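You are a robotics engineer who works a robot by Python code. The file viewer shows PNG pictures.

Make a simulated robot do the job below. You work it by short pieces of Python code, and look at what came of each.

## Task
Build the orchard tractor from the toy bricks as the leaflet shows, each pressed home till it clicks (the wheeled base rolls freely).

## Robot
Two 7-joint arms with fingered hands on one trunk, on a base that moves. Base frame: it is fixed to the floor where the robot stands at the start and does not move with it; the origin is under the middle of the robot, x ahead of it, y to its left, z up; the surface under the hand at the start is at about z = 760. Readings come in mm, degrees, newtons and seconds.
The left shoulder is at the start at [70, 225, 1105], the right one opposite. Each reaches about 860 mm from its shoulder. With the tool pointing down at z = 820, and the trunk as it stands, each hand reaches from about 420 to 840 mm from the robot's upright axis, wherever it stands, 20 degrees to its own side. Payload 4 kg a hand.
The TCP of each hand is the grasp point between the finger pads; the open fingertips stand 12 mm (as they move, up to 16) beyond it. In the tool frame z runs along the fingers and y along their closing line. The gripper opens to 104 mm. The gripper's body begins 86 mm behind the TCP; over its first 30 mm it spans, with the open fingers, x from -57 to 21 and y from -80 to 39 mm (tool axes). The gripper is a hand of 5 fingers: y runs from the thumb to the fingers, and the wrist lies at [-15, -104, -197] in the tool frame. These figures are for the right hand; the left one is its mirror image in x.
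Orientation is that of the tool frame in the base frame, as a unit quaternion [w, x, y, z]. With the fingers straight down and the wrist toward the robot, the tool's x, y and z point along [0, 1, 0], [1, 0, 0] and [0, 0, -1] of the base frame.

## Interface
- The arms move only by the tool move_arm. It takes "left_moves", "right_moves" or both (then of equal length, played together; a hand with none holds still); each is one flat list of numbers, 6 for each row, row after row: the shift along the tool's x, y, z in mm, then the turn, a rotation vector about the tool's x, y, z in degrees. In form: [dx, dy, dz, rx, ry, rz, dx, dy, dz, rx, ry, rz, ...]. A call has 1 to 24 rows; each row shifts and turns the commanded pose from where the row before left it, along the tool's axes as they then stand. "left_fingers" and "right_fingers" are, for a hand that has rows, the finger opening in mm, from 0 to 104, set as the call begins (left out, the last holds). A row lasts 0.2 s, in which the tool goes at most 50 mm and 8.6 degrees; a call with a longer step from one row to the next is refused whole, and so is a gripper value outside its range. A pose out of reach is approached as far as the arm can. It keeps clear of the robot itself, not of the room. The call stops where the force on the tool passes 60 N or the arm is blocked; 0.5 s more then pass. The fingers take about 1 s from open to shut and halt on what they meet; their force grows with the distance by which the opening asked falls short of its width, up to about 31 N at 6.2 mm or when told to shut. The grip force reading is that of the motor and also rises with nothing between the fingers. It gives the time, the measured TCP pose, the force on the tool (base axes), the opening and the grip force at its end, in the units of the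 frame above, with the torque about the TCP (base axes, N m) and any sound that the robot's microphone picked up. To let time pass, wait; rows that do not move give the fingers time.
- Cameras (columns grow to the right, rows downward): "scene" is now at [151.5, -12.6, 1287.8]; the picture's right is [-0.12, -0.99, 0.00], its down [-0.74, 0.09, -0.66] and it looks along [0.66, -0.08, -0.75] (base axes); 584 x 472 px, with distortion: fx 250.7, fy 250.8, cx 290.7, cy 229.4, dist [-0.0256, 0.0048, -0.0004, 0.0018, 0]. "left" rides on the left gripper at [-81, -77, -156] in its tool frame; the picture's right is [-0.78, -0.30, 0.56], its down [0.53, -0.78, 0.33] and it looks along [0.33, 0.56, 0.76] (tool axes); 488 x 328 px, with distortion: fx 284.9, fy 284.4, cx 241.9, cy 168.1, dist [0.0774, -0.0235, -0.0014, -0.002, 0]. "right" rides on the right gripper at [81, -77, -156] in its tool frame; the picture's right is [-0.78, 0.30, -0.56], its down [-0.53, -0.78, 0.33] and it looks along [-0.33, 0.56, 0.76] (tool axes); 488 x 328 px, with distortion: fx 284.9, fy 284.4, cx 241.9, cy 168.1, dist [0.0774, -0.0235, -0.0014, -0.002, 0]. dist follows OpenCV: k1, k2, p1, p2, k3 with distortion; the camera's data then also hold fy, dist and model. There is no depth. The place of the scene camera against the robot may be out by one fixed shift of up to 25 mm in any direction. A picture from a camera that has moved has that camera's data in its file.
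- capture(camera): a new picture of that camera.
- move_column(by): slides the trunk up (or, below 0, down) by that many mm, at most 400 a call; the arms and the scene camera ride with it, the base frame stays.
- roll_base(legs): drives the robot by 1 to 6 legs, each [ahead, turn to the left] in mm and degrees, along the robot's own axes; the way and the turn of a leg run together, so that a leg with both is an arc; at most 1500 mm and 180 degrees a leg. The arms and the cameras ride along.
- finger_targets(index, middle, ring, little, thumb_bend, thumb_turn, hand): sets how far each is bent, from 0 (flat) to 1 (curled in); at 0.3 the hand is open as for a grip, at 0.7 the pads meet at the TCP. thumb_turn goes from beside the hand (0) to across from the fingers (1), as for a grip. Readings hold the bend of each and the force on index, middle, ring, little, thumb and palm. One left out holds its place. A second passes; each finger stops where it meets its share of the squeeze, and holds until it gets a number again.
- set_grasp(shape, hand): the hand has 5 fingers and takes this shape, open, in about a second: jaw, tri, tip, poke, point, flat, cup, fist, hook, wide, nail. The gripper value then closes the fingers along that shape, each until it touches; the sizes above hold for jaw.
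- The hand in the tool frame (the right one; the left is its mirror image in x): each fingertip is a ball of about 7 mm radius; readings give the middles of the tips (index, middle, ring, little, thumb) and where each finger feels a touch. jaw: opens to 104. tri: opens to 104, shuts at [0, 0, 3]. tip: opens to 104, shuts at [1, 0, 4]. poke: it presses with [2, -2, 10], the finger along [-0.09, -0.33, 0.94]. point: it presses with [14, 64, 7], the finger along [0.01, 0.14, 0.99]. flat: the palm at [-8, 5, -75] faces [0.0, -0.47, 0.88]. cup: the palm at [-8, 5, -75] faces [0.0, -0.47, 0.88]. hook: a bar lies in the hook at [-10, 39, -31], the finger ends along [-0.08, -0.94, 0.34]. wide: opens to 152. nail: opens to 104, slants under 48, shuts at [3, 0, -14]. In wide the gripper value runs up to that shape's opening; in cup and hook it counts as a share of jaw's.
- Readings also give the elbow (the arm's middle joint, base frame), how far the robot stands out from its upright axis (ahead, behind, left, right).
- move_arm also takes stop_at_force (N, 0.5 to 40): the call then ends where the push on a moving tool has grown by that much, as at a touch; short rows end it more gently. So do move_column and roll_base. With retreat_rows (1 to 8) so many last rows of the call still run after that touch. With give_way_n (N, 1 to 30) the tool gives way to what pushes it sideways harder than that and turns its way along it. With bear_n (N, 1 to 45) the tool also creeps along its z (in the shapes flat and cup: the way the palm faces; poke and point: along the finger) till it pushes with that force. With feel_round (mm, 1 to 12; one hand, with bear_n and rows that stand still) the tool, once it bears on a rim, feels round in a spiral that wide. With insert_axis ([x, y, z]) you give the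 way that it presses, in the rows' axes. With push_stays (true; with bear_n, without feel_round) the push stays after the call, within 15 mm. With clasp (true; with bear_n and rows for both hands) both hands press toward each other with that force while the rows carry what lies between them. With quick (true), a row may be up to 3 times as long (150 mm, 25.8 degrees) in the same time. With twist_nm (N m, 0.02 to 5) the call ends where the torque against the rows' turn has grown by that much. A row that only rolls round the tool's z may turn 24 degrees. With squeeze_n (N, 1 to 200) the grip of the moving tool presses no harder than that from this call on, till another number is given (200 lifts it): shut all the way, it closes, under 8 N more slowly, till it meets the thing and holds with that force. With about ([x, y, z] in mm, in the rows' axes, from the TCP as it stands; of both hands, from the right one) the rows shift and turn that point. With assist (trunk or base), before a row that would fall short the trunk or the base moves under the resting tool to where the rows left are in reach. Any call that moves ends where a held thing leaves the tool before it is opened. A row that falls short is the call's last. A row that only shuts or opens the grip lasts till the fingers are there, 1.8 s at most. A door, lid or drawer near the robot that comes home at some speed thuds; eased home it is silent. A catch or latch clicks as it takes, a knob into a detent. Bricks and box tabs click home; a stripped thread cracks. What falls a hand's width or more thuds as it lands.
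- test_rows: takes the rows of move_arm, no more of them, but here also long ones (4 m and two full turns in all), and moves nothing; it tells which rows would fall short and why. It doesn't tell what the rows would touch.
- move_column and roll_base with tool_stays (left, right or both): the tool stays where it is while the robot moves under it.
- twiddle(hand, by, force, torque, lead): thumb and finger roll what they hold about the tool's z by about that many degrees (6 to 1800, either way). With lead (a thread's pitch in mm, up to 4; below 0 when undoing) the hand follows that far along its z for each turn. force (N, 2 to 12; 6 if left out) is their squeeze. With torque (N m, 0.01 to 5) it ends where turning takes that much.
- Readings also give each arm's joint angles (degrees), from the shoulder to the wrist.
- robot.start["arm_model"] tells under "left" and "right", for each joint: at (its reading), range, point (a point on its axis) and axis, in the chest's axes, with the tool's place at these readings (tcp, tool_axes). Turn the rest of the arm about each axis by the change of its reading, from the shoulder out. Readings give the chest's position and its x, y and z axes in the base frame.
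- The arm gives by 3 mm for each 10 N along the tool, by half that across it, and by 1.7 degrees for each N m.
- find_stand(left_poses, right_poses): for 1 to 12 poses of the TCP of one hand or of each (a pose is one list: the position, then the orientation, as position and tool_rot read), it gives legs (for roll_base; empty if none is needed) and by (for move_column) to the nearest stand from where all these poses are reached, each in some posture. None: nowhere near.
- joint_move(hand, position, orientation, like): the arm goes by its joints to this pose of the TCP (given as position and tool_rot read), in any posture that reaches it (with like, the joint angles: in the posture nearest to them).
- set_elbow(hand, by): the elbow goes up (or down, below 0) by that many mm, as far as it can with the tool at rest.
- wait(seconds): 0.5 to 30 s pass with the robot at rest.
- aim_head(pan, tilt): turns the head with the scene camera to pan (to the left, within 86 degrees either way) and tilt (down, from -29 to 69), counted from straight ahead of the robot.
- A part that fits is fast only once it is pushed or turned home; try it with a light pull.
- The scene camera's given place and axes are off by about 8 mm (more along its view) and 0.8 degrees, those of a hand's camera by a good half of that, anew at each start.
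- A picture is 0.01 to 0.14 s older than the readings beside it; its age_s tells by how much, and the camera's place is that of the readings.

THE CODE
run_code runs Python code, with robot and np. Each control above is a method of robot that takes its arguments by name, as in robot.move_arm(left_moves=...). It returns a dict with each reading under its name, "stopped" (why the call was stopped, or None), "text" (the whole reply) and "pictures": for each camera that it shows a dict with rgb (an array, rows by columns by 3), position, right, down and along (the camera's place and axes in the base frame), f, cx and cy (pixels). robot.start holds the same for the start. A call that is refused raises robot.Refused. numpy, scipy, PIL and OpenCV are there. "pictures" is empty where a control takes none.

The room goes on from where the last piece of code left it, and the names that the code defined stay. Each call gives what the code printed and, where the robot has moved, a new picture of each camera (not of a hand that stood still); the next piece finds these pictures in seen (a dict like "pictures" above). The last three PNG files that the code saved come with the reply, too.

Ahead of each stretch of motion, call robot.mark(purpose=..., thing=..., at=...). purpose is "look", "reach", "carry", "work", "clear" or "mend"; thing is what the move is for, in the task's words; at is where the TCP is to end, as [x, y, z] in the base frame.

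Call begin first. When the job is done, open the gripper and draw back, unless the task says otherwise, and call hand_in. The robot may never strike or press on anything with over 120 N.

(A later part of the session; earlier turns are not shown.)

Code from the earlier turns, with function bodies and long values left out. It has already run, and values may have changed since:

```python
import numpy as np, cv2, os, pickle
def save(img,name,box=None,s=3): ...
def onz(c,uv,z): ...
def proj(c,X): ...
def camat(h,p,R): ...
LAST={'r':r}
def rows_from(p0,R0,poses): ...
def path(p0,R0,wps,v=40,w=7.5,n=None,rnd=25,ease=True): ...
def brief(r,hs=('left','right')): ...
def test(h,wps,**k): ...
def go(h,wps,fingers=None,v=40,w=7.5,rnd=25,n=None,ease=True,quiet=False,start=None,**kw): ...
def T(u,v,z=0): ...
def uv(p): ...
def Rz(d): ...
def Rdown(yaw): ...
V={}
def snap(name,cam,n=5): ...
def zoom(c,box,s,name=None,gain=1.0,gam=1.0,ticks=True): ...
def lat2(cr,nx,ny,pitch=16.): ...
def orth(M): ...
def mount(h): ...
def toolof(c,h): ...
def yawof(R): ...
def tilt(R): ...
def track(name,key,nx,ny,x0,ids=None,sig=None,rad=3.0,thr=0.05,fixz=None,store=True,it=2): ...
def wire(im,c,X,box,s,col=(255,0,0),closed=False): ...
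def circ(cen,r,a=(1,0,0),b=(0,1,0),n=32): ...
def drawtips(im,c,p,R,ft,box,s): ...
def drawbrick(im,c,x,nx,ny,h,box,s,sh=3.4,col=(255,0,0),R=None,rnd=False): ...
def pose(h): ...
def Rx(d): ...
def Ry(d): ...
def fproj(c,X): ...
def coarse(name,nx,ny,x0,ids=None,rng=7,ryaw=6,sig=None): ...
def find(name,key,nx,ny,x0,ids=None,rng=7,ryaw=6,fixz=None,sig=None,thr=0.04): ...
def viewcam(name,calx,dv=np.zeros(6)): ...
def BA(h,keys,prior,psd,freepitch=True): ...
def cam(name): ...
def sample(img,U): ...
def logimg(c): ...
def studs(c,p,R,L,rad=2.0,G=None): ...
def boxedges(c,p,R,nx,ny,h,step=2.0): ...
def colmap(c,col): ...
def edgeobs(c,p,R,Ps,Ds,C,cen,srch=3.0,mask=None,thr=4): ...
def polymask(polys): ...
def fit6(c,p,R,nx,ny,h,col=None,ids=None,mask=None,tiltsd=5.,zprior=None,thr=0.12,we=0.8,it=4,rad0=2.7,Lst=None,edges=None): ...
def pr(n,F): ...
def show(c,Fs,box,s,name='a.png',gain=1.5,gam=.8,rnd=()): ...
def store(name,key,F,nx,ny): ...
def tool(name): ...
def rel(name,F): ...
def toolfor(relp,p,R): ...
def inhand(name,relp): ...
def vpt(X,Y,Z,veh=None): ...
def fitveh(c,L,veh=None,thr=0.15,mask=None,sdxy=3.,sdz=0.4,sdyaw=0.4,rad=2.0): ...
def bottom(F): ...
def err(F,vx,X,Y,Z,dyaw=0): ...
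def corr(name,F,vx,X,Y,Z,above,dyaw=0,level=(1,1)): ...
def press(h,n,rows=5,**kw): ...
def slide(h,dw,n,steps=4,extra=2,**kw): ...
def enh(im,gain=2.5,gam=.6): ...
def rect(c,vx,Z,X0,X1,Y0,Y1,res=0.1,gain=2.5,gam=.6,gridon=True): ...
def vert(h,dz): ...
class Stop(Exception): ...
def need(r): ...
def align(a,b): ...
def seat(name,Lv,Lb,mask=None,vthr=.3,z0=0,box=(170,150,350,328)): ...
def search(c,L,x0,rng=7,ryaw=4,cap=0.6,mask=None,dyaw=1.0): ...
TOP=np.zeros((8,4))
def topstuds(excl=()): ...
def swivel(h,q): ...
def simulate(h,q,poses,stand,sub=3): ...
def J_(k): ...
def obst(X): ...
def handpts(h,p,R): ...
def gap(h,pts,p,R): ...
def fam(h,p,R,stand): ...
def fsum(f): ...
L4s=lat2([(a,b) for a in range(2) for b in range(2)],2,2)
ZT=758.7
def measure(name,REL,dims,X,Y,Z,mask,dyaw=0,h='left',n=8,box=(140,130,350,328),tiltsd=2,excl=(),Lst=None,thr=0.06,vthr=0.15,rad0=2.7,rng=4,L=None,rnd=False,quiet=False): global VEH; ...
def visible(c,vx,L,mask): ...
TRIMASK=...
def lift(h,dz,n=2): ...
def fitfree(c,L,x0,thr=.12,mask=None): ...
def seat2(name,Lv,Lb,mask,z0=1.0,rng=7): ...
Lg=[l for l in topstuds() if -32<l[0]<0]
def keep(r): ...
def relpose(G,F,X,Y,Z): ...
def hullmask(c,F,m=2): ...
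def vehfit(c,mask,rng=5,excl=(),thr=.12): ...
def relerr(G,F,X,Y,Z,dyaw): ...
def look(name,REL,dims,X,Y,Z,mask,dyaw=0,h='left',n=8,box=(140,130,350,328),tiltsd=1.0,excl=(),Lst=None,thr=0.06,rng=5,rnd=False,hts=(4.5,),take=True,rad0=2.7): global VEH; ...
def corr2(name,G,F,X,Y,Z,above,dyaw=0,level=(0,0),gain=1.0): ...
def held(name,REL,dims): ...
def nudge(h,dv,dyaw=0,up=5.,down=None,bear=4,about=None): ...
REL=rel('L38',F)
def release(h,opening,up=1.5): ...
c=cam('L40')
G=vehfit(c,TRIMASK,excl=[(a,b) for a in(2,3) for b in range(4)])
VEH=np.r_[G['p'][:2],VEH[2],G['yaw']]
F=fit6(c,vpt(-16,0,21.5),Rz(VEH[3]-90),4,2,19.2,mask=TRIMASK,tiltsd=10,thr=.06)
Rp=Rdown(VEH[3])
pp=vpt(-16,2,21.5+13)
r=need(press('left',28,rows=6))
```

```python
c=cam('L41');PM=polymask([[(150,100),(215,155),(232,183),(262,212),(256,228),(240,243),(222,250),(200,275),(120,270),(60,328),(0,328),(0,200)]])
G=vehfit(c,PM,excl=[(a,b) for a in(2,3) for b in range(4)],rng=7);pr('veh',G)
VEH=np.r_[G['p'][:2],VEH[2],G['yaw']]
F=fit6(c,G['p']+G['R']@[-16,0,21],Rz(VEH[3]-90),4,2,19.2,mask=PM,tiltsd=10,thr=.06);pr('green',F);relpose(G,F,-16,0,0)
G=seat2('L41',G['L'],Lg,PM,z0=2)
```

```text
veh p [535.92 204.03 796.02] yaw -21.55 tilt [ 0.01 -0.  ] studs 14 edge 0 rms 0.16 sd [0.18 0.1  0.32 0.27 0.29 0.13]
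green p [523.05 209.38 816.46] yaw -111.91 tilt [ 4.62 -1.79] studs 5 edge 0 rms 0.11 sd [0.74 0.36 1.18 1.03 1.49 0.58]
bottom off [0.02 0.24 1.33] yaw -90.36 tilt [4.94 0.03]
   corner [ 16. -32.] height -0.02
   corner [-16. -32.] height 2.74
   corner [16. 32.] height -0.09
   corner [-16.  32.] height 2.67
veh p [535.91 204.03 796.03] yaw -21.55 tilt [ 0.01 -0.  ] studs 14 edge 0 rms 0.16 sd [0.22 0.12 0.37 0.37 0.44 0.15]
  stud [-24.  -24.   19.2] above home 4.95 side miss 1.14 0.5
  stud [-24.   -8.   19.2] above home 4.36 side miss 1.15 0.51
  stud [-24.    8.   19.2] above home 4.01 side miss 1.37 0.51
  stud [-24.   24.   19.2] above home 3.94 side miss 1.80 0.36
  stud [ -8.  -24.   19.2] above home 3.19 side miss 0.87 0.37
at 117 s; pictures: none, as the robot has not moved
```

```python
need(press('left',1,rows=3))
r=nudge('left',(-14,1),0,up=6,down=4,bear=8)
r=need(press('left',26,rows=5))
snap('L42','left');c=cam('L42')
G=vehfit(c,PM,excl=[(a,b) for a in(2,3) for b in range(4)],rng=7);pr('veh',G)
VEH=np.r_[G['p'][:2],VEH[2],G['yaw']]
F=fit6(c,G['p']+G['R']@[-16,0,20],Rz(VEH[3]-90),4,2,19.2,mask=PM,tiltsd=10,thr=.06);pr('green',F);relpose(G,F,-16,0,0)
zoom(c,(200,130,350,328),5,'a.png',gain=2,gam=.7)
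```

```text
t 118.3 stopped: None | base [-1.2, -1.4, 0.0] chest z 1204.1
  left [526.8, 211.1, 826.5] [0.002, 0.828, 0.56, -0.001] F [-0.4, 0.1, 3.4] T [-0.02, -0.02, 0.01] gap 0.0 grip 25.1 ff [0.0, 0.0, 0.1, 0.0, 0.1, 0.0] J [19.0, 37.6, -26.9, 108.1, 36.0, -68.6, 11.9]
  >> left joints allow a turn about the tool's z of: [190.0, -110.0]
[[-10.2, -0.4, 2.8], [8.7, 0.1, 2.7], [25.3, -5.1, -65.8], [37.9, -6.8, -70.8], [-0.5, 0.5, 0.7]] None
t 121.3 stopped: None | base [-1.2, -1.4, 0.0] chest z 1204.1
  left [514.0, 216.8, 824.7] [0.002, 0.829, 0.56, -0.001] F [-0.2, 0.5, 4.3] T [-0.05, 0.01, -0.01] gap 0.0 grip 25.2 ff [0.0, 0.0, 0.0, 0.0, 0.0, 0.0] J [16.6, 39.3, -26.0, 110.3, 36.3, -68.0, 12.4]
  >> left joints allow a turn about the tool's z of: [190.0, -100.0]
[[-9.4, -2.7, 1.8], [10.0, -6.0, -0.6], [25.1, -5.0, -64.5], [37.4, -6.0, -70.1], [0.3, 7.0, -1.9]] None
!!! 122.4 heard: click
t 122.4 stopped: None | base [-1.2, -1.4, 0.0] chest z 1204.8
  left [516.0, 214.3, 821.3] [0.009, 0.829, 0.56, 0.005] F [0.5, 0.2, 22.4] T [-0.07, -0.01, 0.03] gap 0.0 grip 24.9 ff [0.0, 0.0, 0.0, 0.1, 0.0, 0.0] J [16.1, 39.0, -26.0, 109.5, 35.7, -66.1, 12.0]
  >> left joints allow a turn about the tool's z of: [190.0, -110.0]
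  >> heard: click
[[-7.9, -1.5, 2.1], [10.7, -4.9, -1.8], [24.6, -3.8, -64.7], [36.9, -4.5, -71.2], [0.3, 7.0, -1.9]] None
veh p [529.96 206.21 795.69] yaw -21.46 tilt [-0.01 -0.1 ] studs 16 edge 0 rms 0.25 sd [0.21 0.1  0.35 0.26 0.27 0.12]
green p [513.61 212.05 815.72] yaw -110.66 tilt [1.77 1.57] studs 3 edge 0 rms 0.00 sd [1.1  0.34 1.64 1.72 1.95 0.86]
bottom off [-1.79 -1.42  0.85] yaw -89.21 tilt [1.05 2.21]
   corner [ 15. -33.] height 1.77
   corner [-17. -34.] height 2.37
   corner [14. 31.] height -0.68
   corner [-18.  30.] height -0.08
at 123 s; pictures: scene, left, a.png
```

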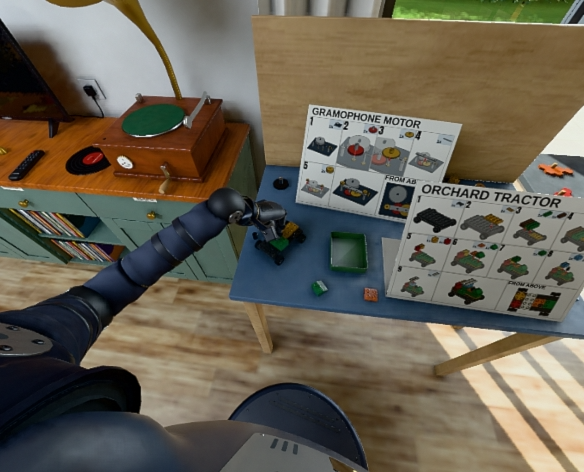

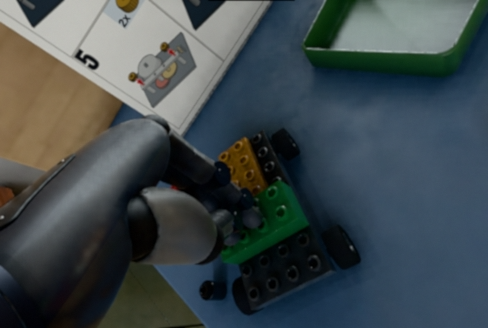

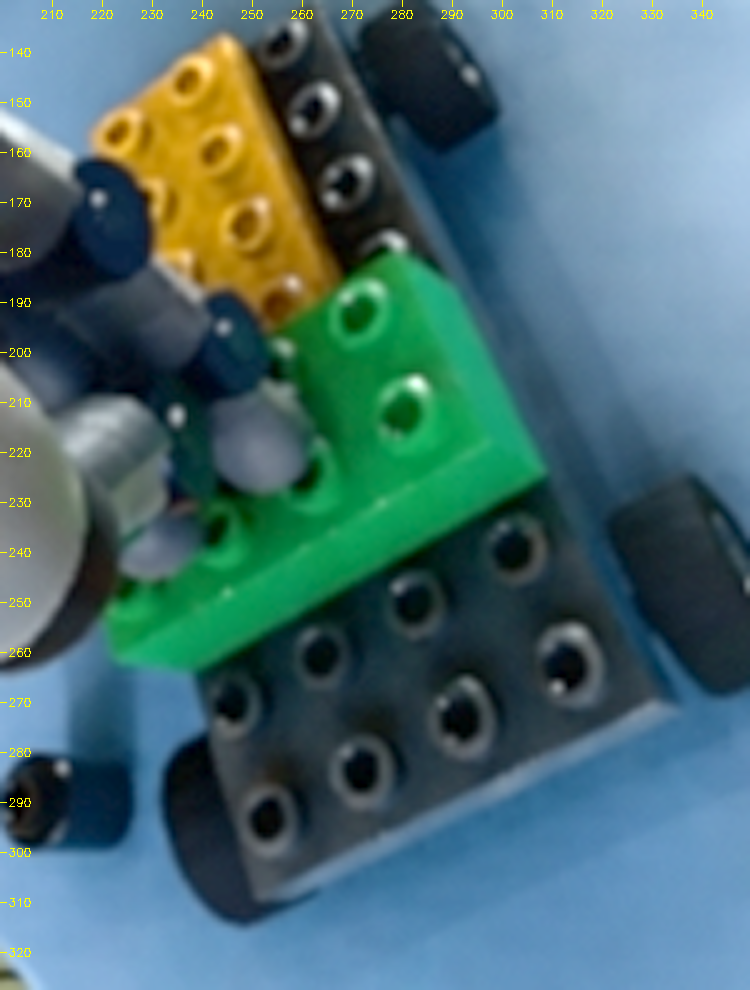

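```python
robot.mark(purpose="clear",thing="green 2x4 brick (step 3)",at=[515,215,870])
need(press('left',1,rows=3))
r=need(keep(robot.move_arm(left_moves=vert('left',5)+vert('left',15)+vert('left',20)+vert('left',10),left_fingers=44)));brief(r,('left',))
snap('L43','left');c=cam('L43')
OPENMASK=polymask([[(150,100),(215,148),(240,160),(251,185),(232,204),(212,205),(220,252),(255,246),(270,260),(266,282),(205,306),(120,270),(60,328),(0,328),(0,200)]])
G=vehfit(c,OPENMASK,excl=[(a,b) for a in(2,3) for b in range(4)],rng=7);pr('veh',G);VEH=np.r_[G['p'][:2],VEH[2],G['yaw']]
F=fit6(c,G['p']+G['R']@[-16,0,19.5],Rz(VEH[3]-90),4,2,19.2,mask=OPENMASK,tiltsd=10,thr=.06);pr('green',F);relpose(G,F,-16,0,0)
seat2('L43',G['L'],Lg,OPENMASK,z0=0)
STAND=np.array([*T(490,-215)[:2],41,1300.]);print(STAND)
def to_now(p,R,stand,now=(0,0,0,1204)):
    B=Rz(now[2]-stand[2]);return B@(np.array(p)-[stand[0],stand[1],stand[3]])+[now[0],now[1],now[3]],B@R
pl,Rl=T(830,310,1110),Rdown(90)
cc=camat('right',pl,Rl)
print('view px',{k:proj(cc,T(*k,765))[0].round().tolist() for k in[(600,540),(692,524),(773,508),(834,409),(822,314),(859,227),(600,260),(700,250),(600,400),(869,77)]})
pn,Rn=to_now(pl,Rl,STAND);print(pn,yawof(Rn))
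q=np.array(LAST['r']['right_joint angles']);p,R=pose('right')
o=simulate('right',q,path(p,R,[(pn,Rn)]),(0,0,0,1204));print(o[-1][0],o[-1][1],swivel('right',o[-1][0]),o[-1][2][3])
print(fsum(fam('right',pl,Rl,STAND)))
```

```text
t 123.6 stopped: None | base [-1.2, -1.4, 0.0] chest z 1203.7
  left [514.8, 216.4, 822.3] [0.002, 0.828, 0.56, 0.0] F [0.2, 0.2, 2.7] T [-0.02, 0.0, 0.0] gap 0.0 grip 25.0 ff [0.1, 0.1, 0.0, 0.1, 0.0, 0.1] J [16.5, 39.1, -26.1, 110.0, 36.0, -67.7, 12.3]
  >> left joints allow a turn about the tool's z of: [190.0, -100.0]
[[-9.1, -0.8, 2.2], [10.7, -4.9, -1.8], [24.6, -3.8, -64.7], [36.9, -4.5, -71.2], [0.3, 7.0, -1.9]] None
t 124.9 stopped: None | base [-1.2, -1.4, 0.0] chest z 1203.8
  left [513.2, 214.5, 872.2] [0.001, 0.828, 0.56, -0.001] F [-0.3, 0.4, -0.3] T [0.0, 0.02, 0.0] gap 43.7 grip 0.1 ff [0.0, 0.1, 0.1, 0.0, 0.1, 0.0] J [20.6, 40.3, -24.7, 114.6, 39.1, -75.0, 14.4]
  >> left joints allow a turn about the tool's z of: [200.0, -70.0]
veh p [524.05 208.93 796.6 ] yaw -21.52 tilt [-0.08  0.04] studs 19 edge 0 rms 0.17 sd [0.2  0.1  0.42 0.29 0.31 0.12]
green p [508.85 214.74 816.48] yaw -111.64 tilt [-0.26  0.39] studs 7 edge 0 rms 0.12 sd [0.84 0.37 1.77 1.23 1.41 0.41]
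bottom off [-0.13 -0.27  0.7 ] yaw -90.13 tilt [-0.29  0.25]
   corner [ 16. -32.] height 0.93
   corner [-16. -32.] height 0.77
   corner [16. 32.] height 0.64
   corner [-16.  32.] height 0.48
veh p [524.09 208.94 796.54] yaw -21.53 tilt [-0.15  0.06] studs 19 edge 0 rms 0.17 sd [0.23 0.12 0.48 0.41 0.45 0.13]
  stud [-24.  -24.   19.2] above home 0.31 side miss 0.01 0.5
  stud [-24.   -8.   19.2] above home -0.17 side miss 0.08 0.46
  stud [-24.    8.   19.2] above home 0.26 side miss 0.15 0.46
  stud [ -8.  -24.   19.2] above home 0.11 side miss 0.06 0.41
  stud [-8.  -8.  19.2] above home 0.25 side miss 0.02 0.4
  stud [-8.   8.  19.2] above home 0.27 side miss 0.26 0.38
  stud [-8.  24.  19.2] above home 0.29 side miss 0.07 0.37
[ 229.85 -255.36   41.   1300.  ]
view px {(600, 540): [252.0, 180.0], (692, 524): [242.0, 216.0], (773, 508): [230.0, 253.0], (834, 409): [176.0, 278.0], (822, 314): [122.0, 260.0], (859, 227): [46.0, 276.0], (600, 260): [130.0, 131.0], (700, 250): [106.0, 177.0], (600, 400): [198.0, 158.0], (869, 77): [-120.0, 262.0]}
[ 302.59 -547.42 1014.  ] 48.99999999999999
[ -15.47   54.27   59.46   98.79   92.55 -112.95  -56.39] 0.035675379397284046 -38.85588586045901 [  31.89 -502.91 1029.13]
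q4 98 hand 145 | 36:127 44:153 51:176 58:196 65:197 71:197 71:197
at 125 s; pictures: scene, left
```

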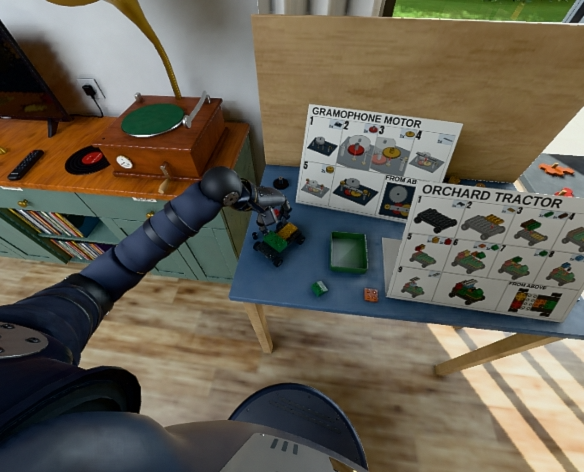

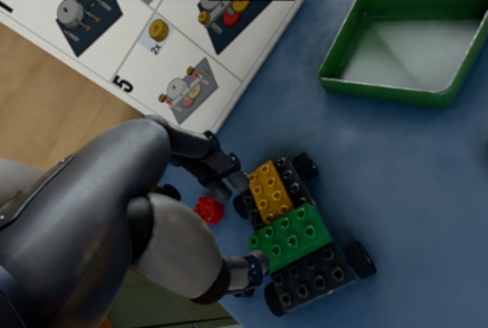

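```python
print(uv(vpt(-64,52,0)))
pg=vpt(-16,0,0);pg[2]=808.5;Rg=Rdown(VEH[3]+90)
NEWV=T(155,165,795.4);pn_=NEWV+Rz(-50)@[-16,0,0];pn_[2]=808.5
t=test('left',[(pg+[0,0,45],Rg),(pg,Rg),(pn_+[0,0,10],Rdown(40)),(pn_,Rdown(40))])
robot.mark(purpose="mend",thing="wheeled base",at=[float(k) for k in pg])
r=need(go('left',[(pg+[0,0,50],Rdown(VEH[3]+75)),(pg+[0,0,28],Rg)],fingers=78,w=8,rnd=12))
snap('L44','left');c=cam('L44')
M78=polymask([[(150,100),(215,135),(243,160),(236,173),(218,184),(205,200),(222,262),(280,278),(282,310),(235,320),(120,270),(60,328),(0,328),(0,200)]])
G=vehfit(c,M78,rng=6);pr('veh',G);print(relerr)
im=show(c,[G],(140,100,400,328),4,gain=2,gam=.7)
```

```text
[ 23.78 151.7  796.84]
every row is in reach
left fingertips at the last pose, as now bent (base frame): [[544.0, 182.0, 804.0], [533.0, 196.0, 804.0], [495.0, 185.0, 863.0], [487.0, 193.0, 870.0], [493.0, 151.0, 805.0]]
t 127.9 stopped: None | base [-1.2, -1.4, 0.0] chest z 1204.0
  left [510.7, 216.4, 836.9] [-0.003, 0.186, 0.983, 0.0] F [-0.4, 0.1, 0.5] T [0.03, -0.05, 0.0] gap 78.1 grip 0.1 ff [0.0, 0.0, 0.0, 0.1, 0.0, 0.0] J [20.9, 4.9, -22.6, 101.4, -27.8, -115.6, 75.4]
  >> left joints allow a turn about the tool's z of: [290.0, -10.0]
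veh p [526.08 208.49 795.83] yaw -21.63 tilt [-0.25 -0.05] studs 25 edge 0 rms 0.15 sd [0.06 0.14 0.23 0.21 0.2  0.1 ]
<function relerr at 0x7f50039011c0>
at 128 s; pictures: scene, left, a.png
```

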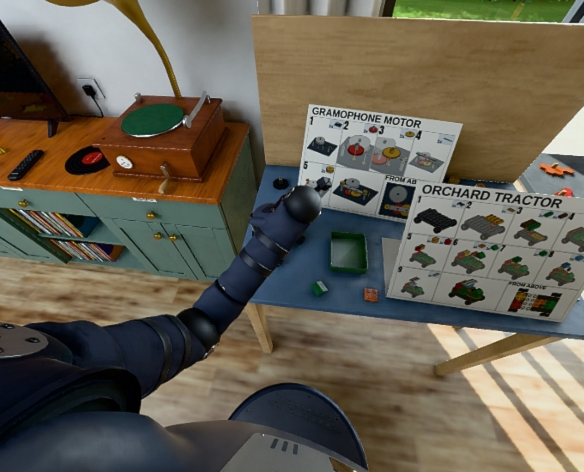

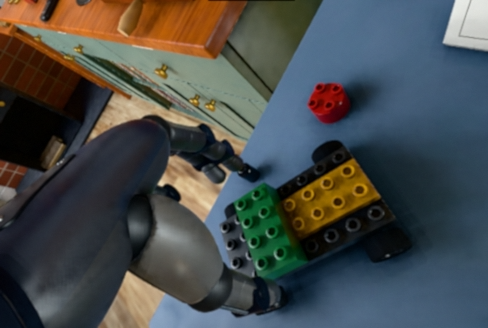

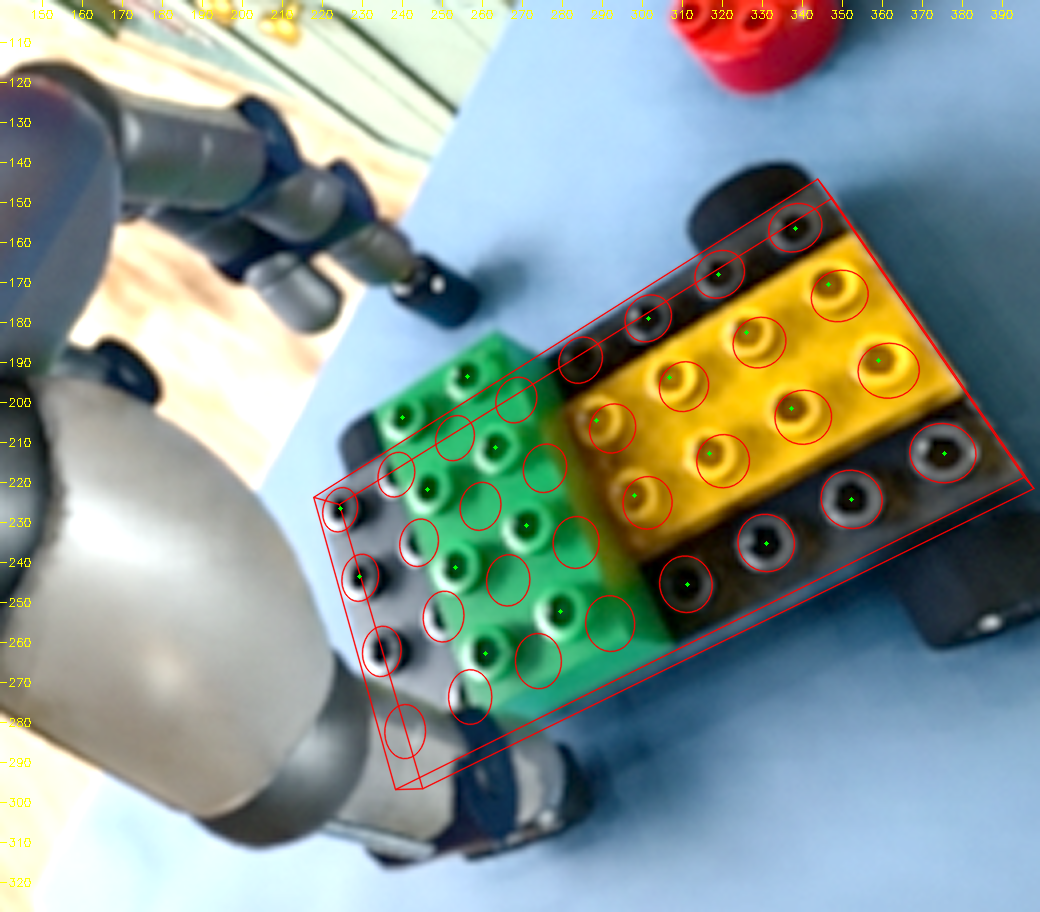

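```python
VEH=np.r_[G['p'][:2],795.6,G['yaw']]
c=cam('L44');x,sc=search(c,L4s,[625,264.5,ZT+24,-16],rng=3,ryaw=10,dyaw=2);RED=fit6(c,x[:3],Rz(x[3]),2,2,19.2,tiltsd=.1,zprior=(ZT+24,.5),thr=.05,rad0=2);pr('red',RED)
print('black',onz(c,[(252.5,174)],ZT+2),onz(cam('L9'),[(262.5,75)],ZT+2))
pg=vpt(-16,0,0);pg[2]=807.5;Rg=Rdown(VEH[3]+90)
r=need(go('left',[(pg,Rg)],v=12,quiet=True))
r=need(keep(robot.move_arm(left_moves=[0]*6*3,left_fingers=0,squeeze_n=16)));brief(r,('left',));print(r.get('left_touch'))
robot.mark(purpose="mend",thing="wheeled base",at=[float(k) for k in pn_])
p,R=pose('left');pn_[2]=p[2]
r=need(go('left',[(p+[0,0,12],R),(pn_+[0,0,12],Rdown(40)),(pn_+[0,0,3],Rdown(40))],v=14,w=6,rnd=8))
snap('L45','left');zoom(cam('L45'),(140,100,400,328),4,'a.png',gain=2,gam=.7)
```

```text
red p [626.46 265.84 782.7 ] yaw -22.30 tilt [-0. -0.] studs 1 edge 0 rms 0.00 sd [ 7.48 17.88  0.5   0.1   0.1  98.11]
black [[529.43 289.85 760.7 ]] [[527.39 292.88 760.7 ]]
t 131.0 stopped: None | base [-1.2, -1.4, 0.0] chest z 1204.0
  left [510.8, 215.1, 807.6] [0.002, 0.187, 0.982, 0.0] F [0.3, 0.7, 0.0] T [0.01, 0.01, -0.02] gap 56.4 grip 16.8 ff [7.9, 7.9, 0.0, 0.0, 15.6, 0.0] J [18.3, 4.7, -22.5, 98.8, -27.9, -110.6, 78.2]
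  >> left joints allow a turn about the tool's z of: [280.0, -20.0]
[[-9.1, 31.3, 4.1], [9.5, 31.0, 4.5], None, None, [-0.3, -31.7, 3.5]]
t 133.1 stopped: None | base [-1.2, -1.4, 0.0] chest z 1204.0
  left [514.4, 169.2, 809.9] [0.0, 0.425, 0.905, 0.001] F [-0.8, 1.3, -3.2] T [-0.02, 0.01, 0.02] gap 56.2 grip 16.2 ff [7.4, 7.3, 0.0, 0.0, 14.9, 0.0] J [16.4, 8.9, -28.6, 105.1, -18.8, -99.9, 61.9]
  >> left joints allow a turn about the tool's z of: [260.0, -40.0]
at 133 s; pictures: scene, left, a.png
```

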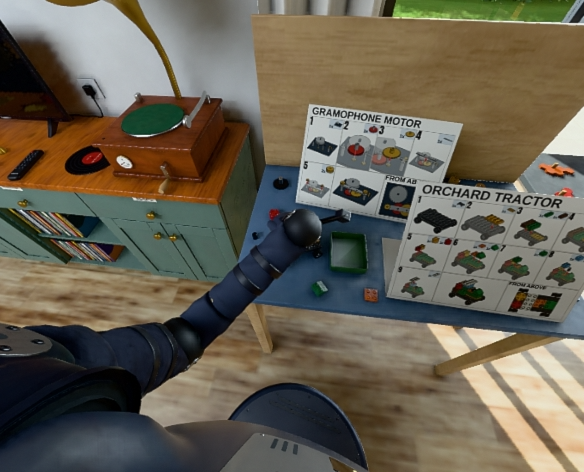

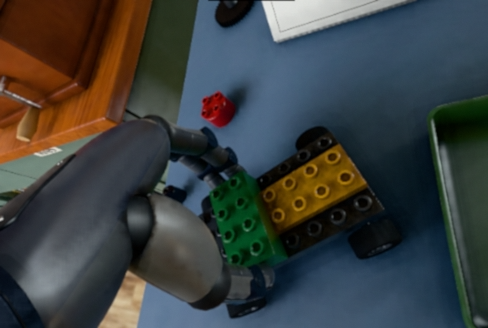

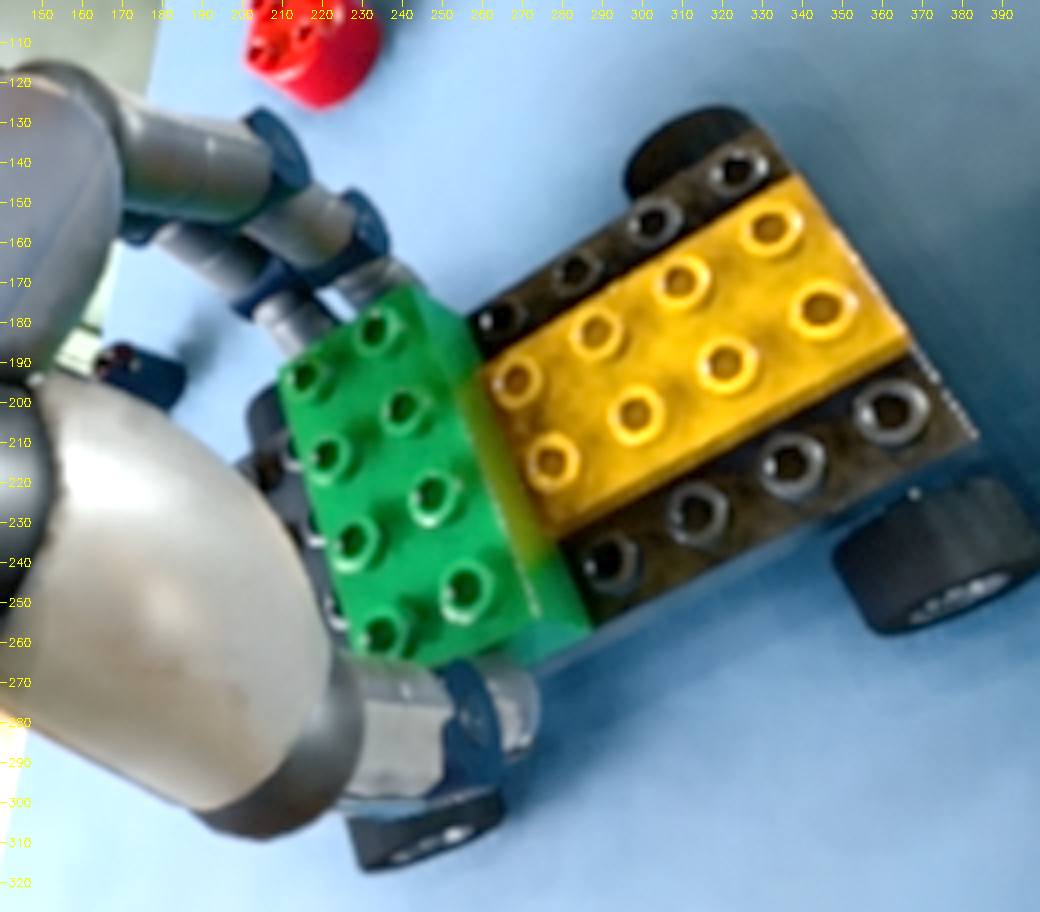

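```python
r=need(go('left',[(pn_+[0,0,-0.5],Rdown(40))],n=2,ease=False,quiet=True))
robot.mark(purpose="clear",thing="wheeled base",at=[514,169,850])
r=need(press('left',1,rows=3))
r=keep(robot.move_arm(left_moves=[0]*6*2,left_fingers=78));brief(r,('left',))
snap('L46','left');VEH=np.r_[NEWV,-50.];G=vehfit(cam('L46'),M78,rng=6);pr('veh',G);VEH=np.r_[G['p'][:2],795.6,G['yaw']];print(uv(VEH[:3]))
ptsv=[(600,540),(692,524),(773,508),(834,409),(822,314),(859,227),(600,260),(700,250),(600,400)]
q=np.array(LAST['r']['right_joint angles']);p,R=pose('right')
for tcp,yw,ty in [((830,310,1110),90,0),((800,330,1110),70,0),((800,330,1110),70,-15),((780,340,1110),60,-15),((800,350,1120),80,-20)]:
    pl,Rl=T(*tcp),Rdown(yw)@Ry(ty);cc=camat('right',pl,Rl);pn,Rn=to_now(pl,Rl,STAND)
    o=simulate('right',q,path(p,R,[(pn,Rn)]),(0,0,0,1204))
    print(tcp,yw,ty,uv(cc['position']).round(),[proj(cc,T(*k,765))[0].round().astype(int).tolist() for k in ptsv],'\n    ',o[-1][0].round(),round(o[-1][1],1),round(swivel('right',o[-1][0])))
```

```text
t 134.8 stopped: None | base [-1.2, -1.4, 0.0] chest z 1204.0
  left [514.9, 167.9, 806.8] [0.002, 0.423, 0.906, 0.001] F [0.1, 0.0, 0.5] T [0.01, 0.04, -0.02] gap 56.2 grip 16.7 ff [7.6, 7.3, 0.0, 0.0, 15.0, 0.0] J [16.3, 8.7, -28.6, 104.5, -19.0, -99.4, 62.2]
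  >> left joints allow a turn about the tool's z of: [260.0, -40.0]
[[-8.4, 36.1, 4.0], [9.2, 36.1, 4.2], [25.2, -5.5, -65.1], [36.9, -5.3, -70.4], [-0.1, -37.4, 3.0]] [[-8.1, 31.1, 4.4], [8.9, 30.8, 3.7], None, None, [-0.1, -32.3, 3.0]]
t 136.5 stopped: None | base [-1.2, -1.4, 0.0] chest z 1204.0
  left [514.9, 167.8, 806.7] [0.001, 0.423, 0.906, 0.001] F [-0.5, -0.2, -0.5] T [0.0, 0.0, 0.0] gap 78.4 grip 0.0 ff [0.0, 0.0, 0.0, 0.1, 0.0, 0.0] J [16.3, 8.7, -28.6, 104.5, -19.0, -99.4, 62.2]
  >> left joints allow a turn about the tool's z of: [260.0, -40.0]
veh p [525.66 154.31 796.15] yaw -50.06 tilt [-0.19  0.14] studs 23 edge 0 rms 0.19 sd [0.08 0.13 0.22 0.25 0.22 0.12]
[156.44 164.57 795.6 ]
(830, 310, 1110) 90 0 [ 888.  214. 1265.] [[252, 180], [242, 216], [230, 253], [176, 278], [122, 260], [46, 276], [130, 131], [106, 177], [198, 158]] 
     [ -15.   54.   59.   99.   93. -113.  -56.] 0.0 -39
(800, 330, 1110) 70 0 [ 821.  220. 1265.] [[216, 153], [216, 194], [215, 234], [169, 277], [106, 282], [29, 329], [64, 142], [55, 204], [153, 149]] 
     [ -17.   52.   58.  107.   85. -102.  -36.] 0.0 -41
(800, 330, 1110) 70 -15 [ 801.  189. 1239.] [[180, 130], [175, 172], [169, 213], [117, 254], [44, 256], [-56, 304], [3, 90], [-13, 162], [112, 115]] 
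     [-22.  47.  62. 119.  77. -95. -41.] 0.0 -41
(780, 340, 1110) 60 -15 [ 756.  201. 1239.] [[161, 120], [163, 166], [163, 209], [115, 259], [41, 275], [-53, 341], [-44, 108], [-43, 191], [84, 116]] 
     [-22.  49.  57. 123.  69. -91. -26.] 0.0 -44
(800, 350, 1120) 80 -20 [ 821.  201. 1238.] [[169, 140], [156, 180], [142, 221], [76, 255], [-5, 242], [-133, 276], [-5, 66], [-42, 133], [103, 111]] 
     [-18.  49.  60. 115.  79. -95. -52.] 0.0 -39
at 137 s; pictures: scene, left
```

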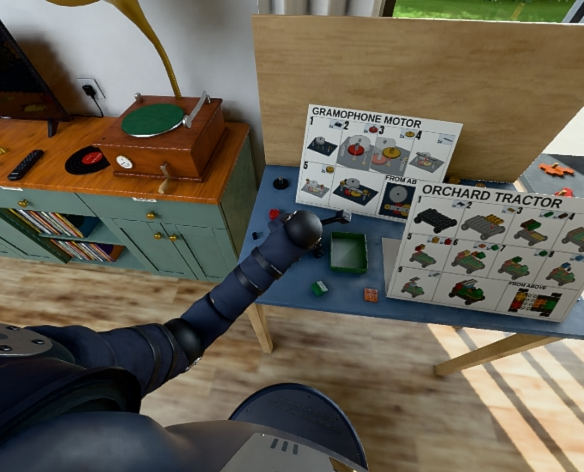

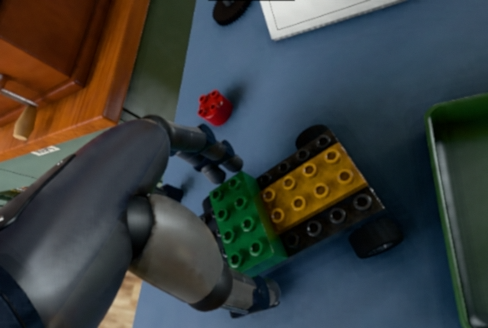

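```python
def go2(L,R_,lf=None,rf=None,v=40,w=7.5,rnd=25,dry=False,**kw):
    sl,sr=pose('left'),pose('right');n=max(len(path(*sl,L,v,w,None,rnd)),len(path(*sr,R_,v,w,None,rnd)));assert n<=24,n
    a=dict(left_moves=rows_from(*sl,path(*sl,L,v,w,n,rnd)),right_moves=rows_from(*sr,path(*sr,R_,v,w,n,rnd)))
    if dry: t=robot.test_rows(**a);print(t['text']);return t
    if lf is not None:a['left_fingers']=lf
    if rf is not None:a['right_fingers']=rf
    r=keep(robot.move_arm(**a,**kw));brief(r);return r
pl,Rl=T(800,330,1112),Rdown(72)@Ry(-4);pn,Rn=to_now(pl,Rl,STAND)
p,R=pose('left');Lw=[(p+[0,0,60],R),([350,310,1000],Rdown(15)@Rx(10))]
t=go2(Lw,[(pn,Rn)],dry=True)
if 'every row is in reach' in t['text']:
    robot.mark(purpose="reach",thing="brown 2x4 brick behind the leaflet (step 3)",at=[float(k) for k in pl])
    r=need(go2(Lw,[(pn,Rn)]))
    r=need(keep(robot.set_grasp(shape='tri',hand='right')))
    r=need(keep(robot.move_column(by=96)));brief(r);print(r['stands out'],r['left_elbow'],r['right_elbow'])
```

```text
left hand would fall short: row 8, 9 (row 8: joint 4 at its end (1 is at the shoulder); short by 16.0 mm and 1.0 degrees; the last pose is in reach with the trunk moved by -100.0 mm; with assist the robot looks for a place from which the rows are in reach)
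left fingertips at the last pose, as now bent (base frame): [[395.0, 313.0, 987.0], [391.0, 331.0, 987.0], [346.0, 335.0, 1055.0], [343.0, 346.0, 1061.0], [305.0, 298.0, 1004.0]]
right fingertips at the last pose, as now bent (base frame): [[381.0, -496.0, 1012.0], [391.0, -510.0, 1013.0], [399.0, -524.0, 1018.0], [405.0, -537.0, 1038.0], [284.0, -561.0, 1014.0]]
at 137 s; pictures: scene
```

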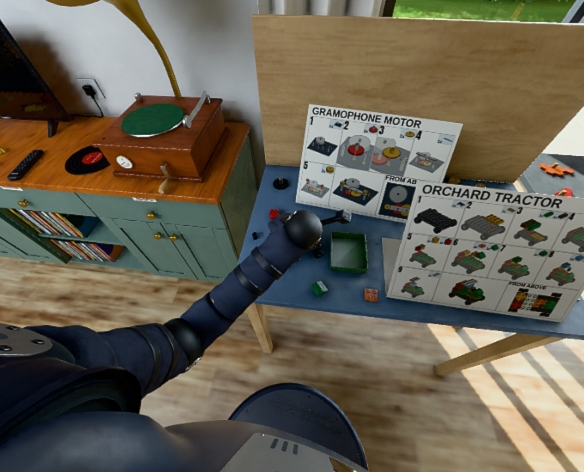

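```python
Lw=[(p+[0,0,60],R),([430,335,1000],Rdown(15))]
t=go2(Lw,[(pn,Rn)],dry=True)
if 'every row is in reach' in t['text']:
    robot.mark(purpose="reach",thing="brown 2x4 brick behind the leaflet (step 3)",at=[float(k) for k in pl])
    r=need(go2(Lw,[(pn,Rn)]))
    r=need(keep(robot.set_grasp(shape='tri',hand='right')))
    r=need(keep(robot.move_column(by=96)));brief(r);print(r['stands out'],r['left_elbow'],r['right_elbow'])
```

```text
every row is in reach
left fingertips at the last pose, as now bent (base frame): [[477.0, 339.0, 995.0], [472.0, 356.0, 995.0], [417.0, 358.0, 1055.0], [413.0, 368.0, 1061.0], [384.0, 323.0, 996.0]]
right fingertips at the last pose, as now bent (base frame): [[381.0, -496.0, 1012.0], [391.0, -510.0, 1013.0], [399.0, -524.0, 1018.0], [405.0, -537.0, 1038.0], [284.0, -561.0, 1014.0]]
t 138.8 stopped: None | base [-1.2, -1.4, 0.0] chest z 1203.6
  left [429.0, 334.9, 999.9] [0.0, 0.608, 0.794, 0.0] F [-0.2, 0.4, -0.2] T [0.01, 0.02, 0.01] gap 78.4 grip 0.1 ff [0.0, 0.0, 0.0, 0.0, 0.1, 0.1] J [15.3, 35.8, 8.1, 137.0, 30.3, -114.7, 30.7]
  right [334.3, -530.7, 1016.3] [0.03, 0.492, 0.87, -0.017] F [0.2, -0.9, 0.9] T [-0.01, -0.02, 0.0] gap 103.8 grip 0.1 ff [0.0, 0.0, 0.0, 0.0, 0.1, 0.1] J [-20.4, 52.4, 59.8, 110.0, 85.2, -99.4, -38.6]
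  >> left joints allow a turn about the tool's z of: [230.0, -30.0]
  >> right joints allow a turn about the tool's z of: [120.0, -150.0]
t 141.4 stopped: None | base [-1.2, -1.4, 0.0] chest z 1297.2
  left [429.6, 333.7, 1094.6] [0.001, 0.606, 0.795, 0.0] F [-1.3, 0.8, -0.7] T [0.02, 0.01, -0.02] gap 78.4 grip 0.0 ff [0.0, 0.0, 0.0, 0.0, 0.0, 0.0] J [15.7, 36.1, 8.0, 136.9, 30.6, -115.0, 31.0]
  right [333.4, -529.9, 1111.3] [0.029, 0.493, 0.869, -0.017] F [0.7, 0.0, 0.2] T [0.0, 0.0, 0.0] gap 102.0 grip 0.1 ff [0.1, 0.1, 0.0, 0.0, 0.1, 0.1] J [-20.1, 52.6, 59.9, 109.9, 85.4, -99.7, -38.3]
[500.0, 270.0, 498.0, 637.0] [161.2, 420.8, 1046.5] [14.7, -498.4, 1117.2]
at 141 s; pictures: scene, right, left
```

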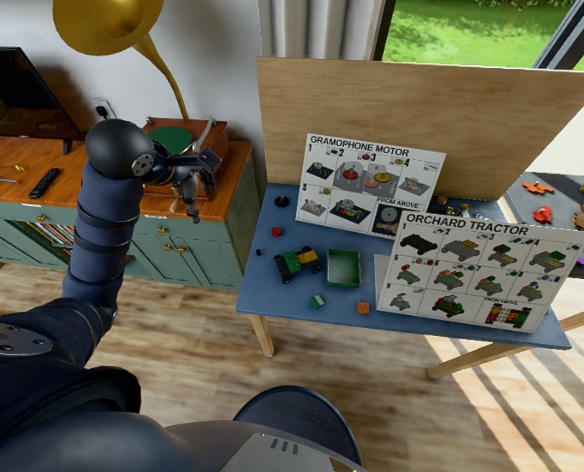

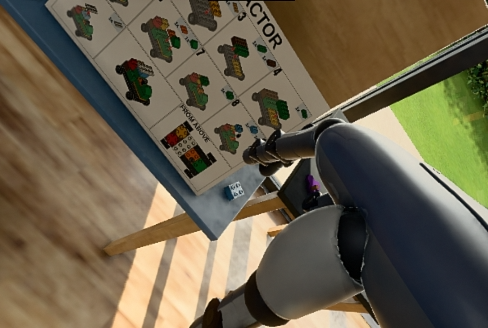

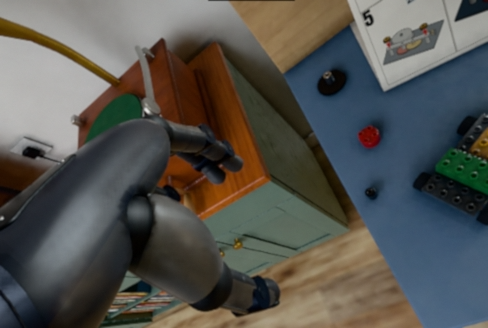

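```python
s6=snap('S6','scene',n=12);snap('R3','right');snap('L47','left')
zoom(s6,(420,180,520,235),12,'a.png',gain=1.5,gam=.7)
zoom(V['R3'][0],(190,140,300,245),8,'b.png',gain=1.2,gam=.8)
for k in [(442,200),(465,206),(452,210),(466,213)]:print(k,uv(onz(s6,[k],772)[0]))
print(uv(onz(cam('R3'),[(235.5,190)],783)[0]))
```

```text
(442, 200) [688.72 512.31 772.  ]
(465, 206) [768.59 489.88 772.  ]
(452, 210) [713.52 462.95 772.  ]
(466, 213) [761.67 453.52 772.  ]
[867.3  103.33 783.  ]
at 141 s; pictures: a.png, b.png
```

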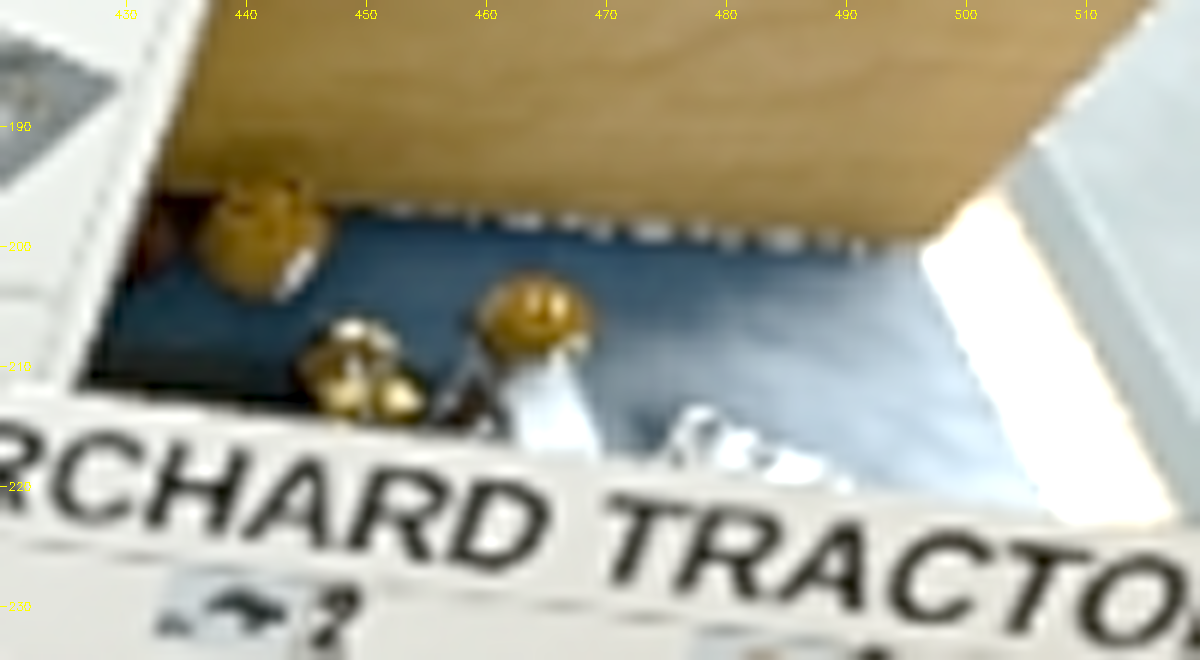

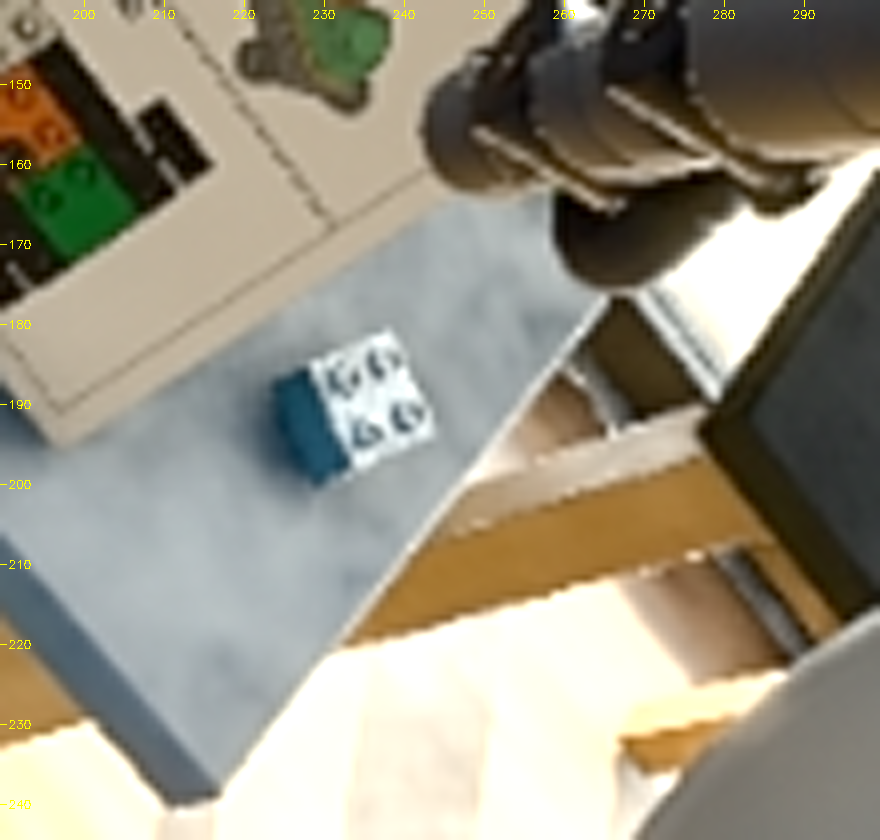

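```python
x,y,hd=LAST['r']['robot x, y, heading'];d=STAND[:2]-[x,y];a=float(np.degrees(np.arctan2(d[1],d[0])))
legs=[[0,a-hd],[float(np.linalg.norm(d)),0],[0,float(STAND[2]-a)]];print(legs)
robot.mark(purpose="reach",thing="brown 2x4 brick behind the leaflet (step 3)",at=[float(k) for k in pl])
r=keep(robot.roll_base(legs=legs));brief(r);need(r)
r=keep(robot.aim_head(pan=-25,tilt=52))
s7=snap('S7','scene',n=10);snap('R4','right',n=10);snap('L48','left')
save(enh(V['R4'][0]['rgb'],1.3,.7),'a.png',(0,0,330,328),4)
```

```text
[[0, -47.70436879856659], [343.3388289093567, 0], [0, 88.70436879856659]]
t 158.0 stopped: None | base [236.8, -257.2, 40.7] chest z 1297.8
  left [344.2, 274.0, 1093.5] [0.001, 0.292, 0.956, 0.0] F [0.3, -0.4, 0.1] T [0.0, -0.02, 0.01] gap 78.4 grip 0.1 ff [0.0, 0.1, 0.0, 0.0, 0.0, 0.0] J [15.7, 36.1, 7.9, 137.0, 30.6, -115.1, 31.1]
  right [836.4, -442.7, 1112.2] [0.032, 0.159, 0.987, -0.007] F [0.4, -0.7, 0.1] T [0.03, -0.02, 0.03] gap 102.0 grip 0.0 ff [0.0, 0.0, 0.0, 0.1, 0.0, 0.1] J [-20.1, 52.7, 59.9, 109.9, 85.4, -99.8, -38.3]
  >> the left forearm leant on something, up to 5 N
at 160 s; pictures: scene, right, left, a.png
```

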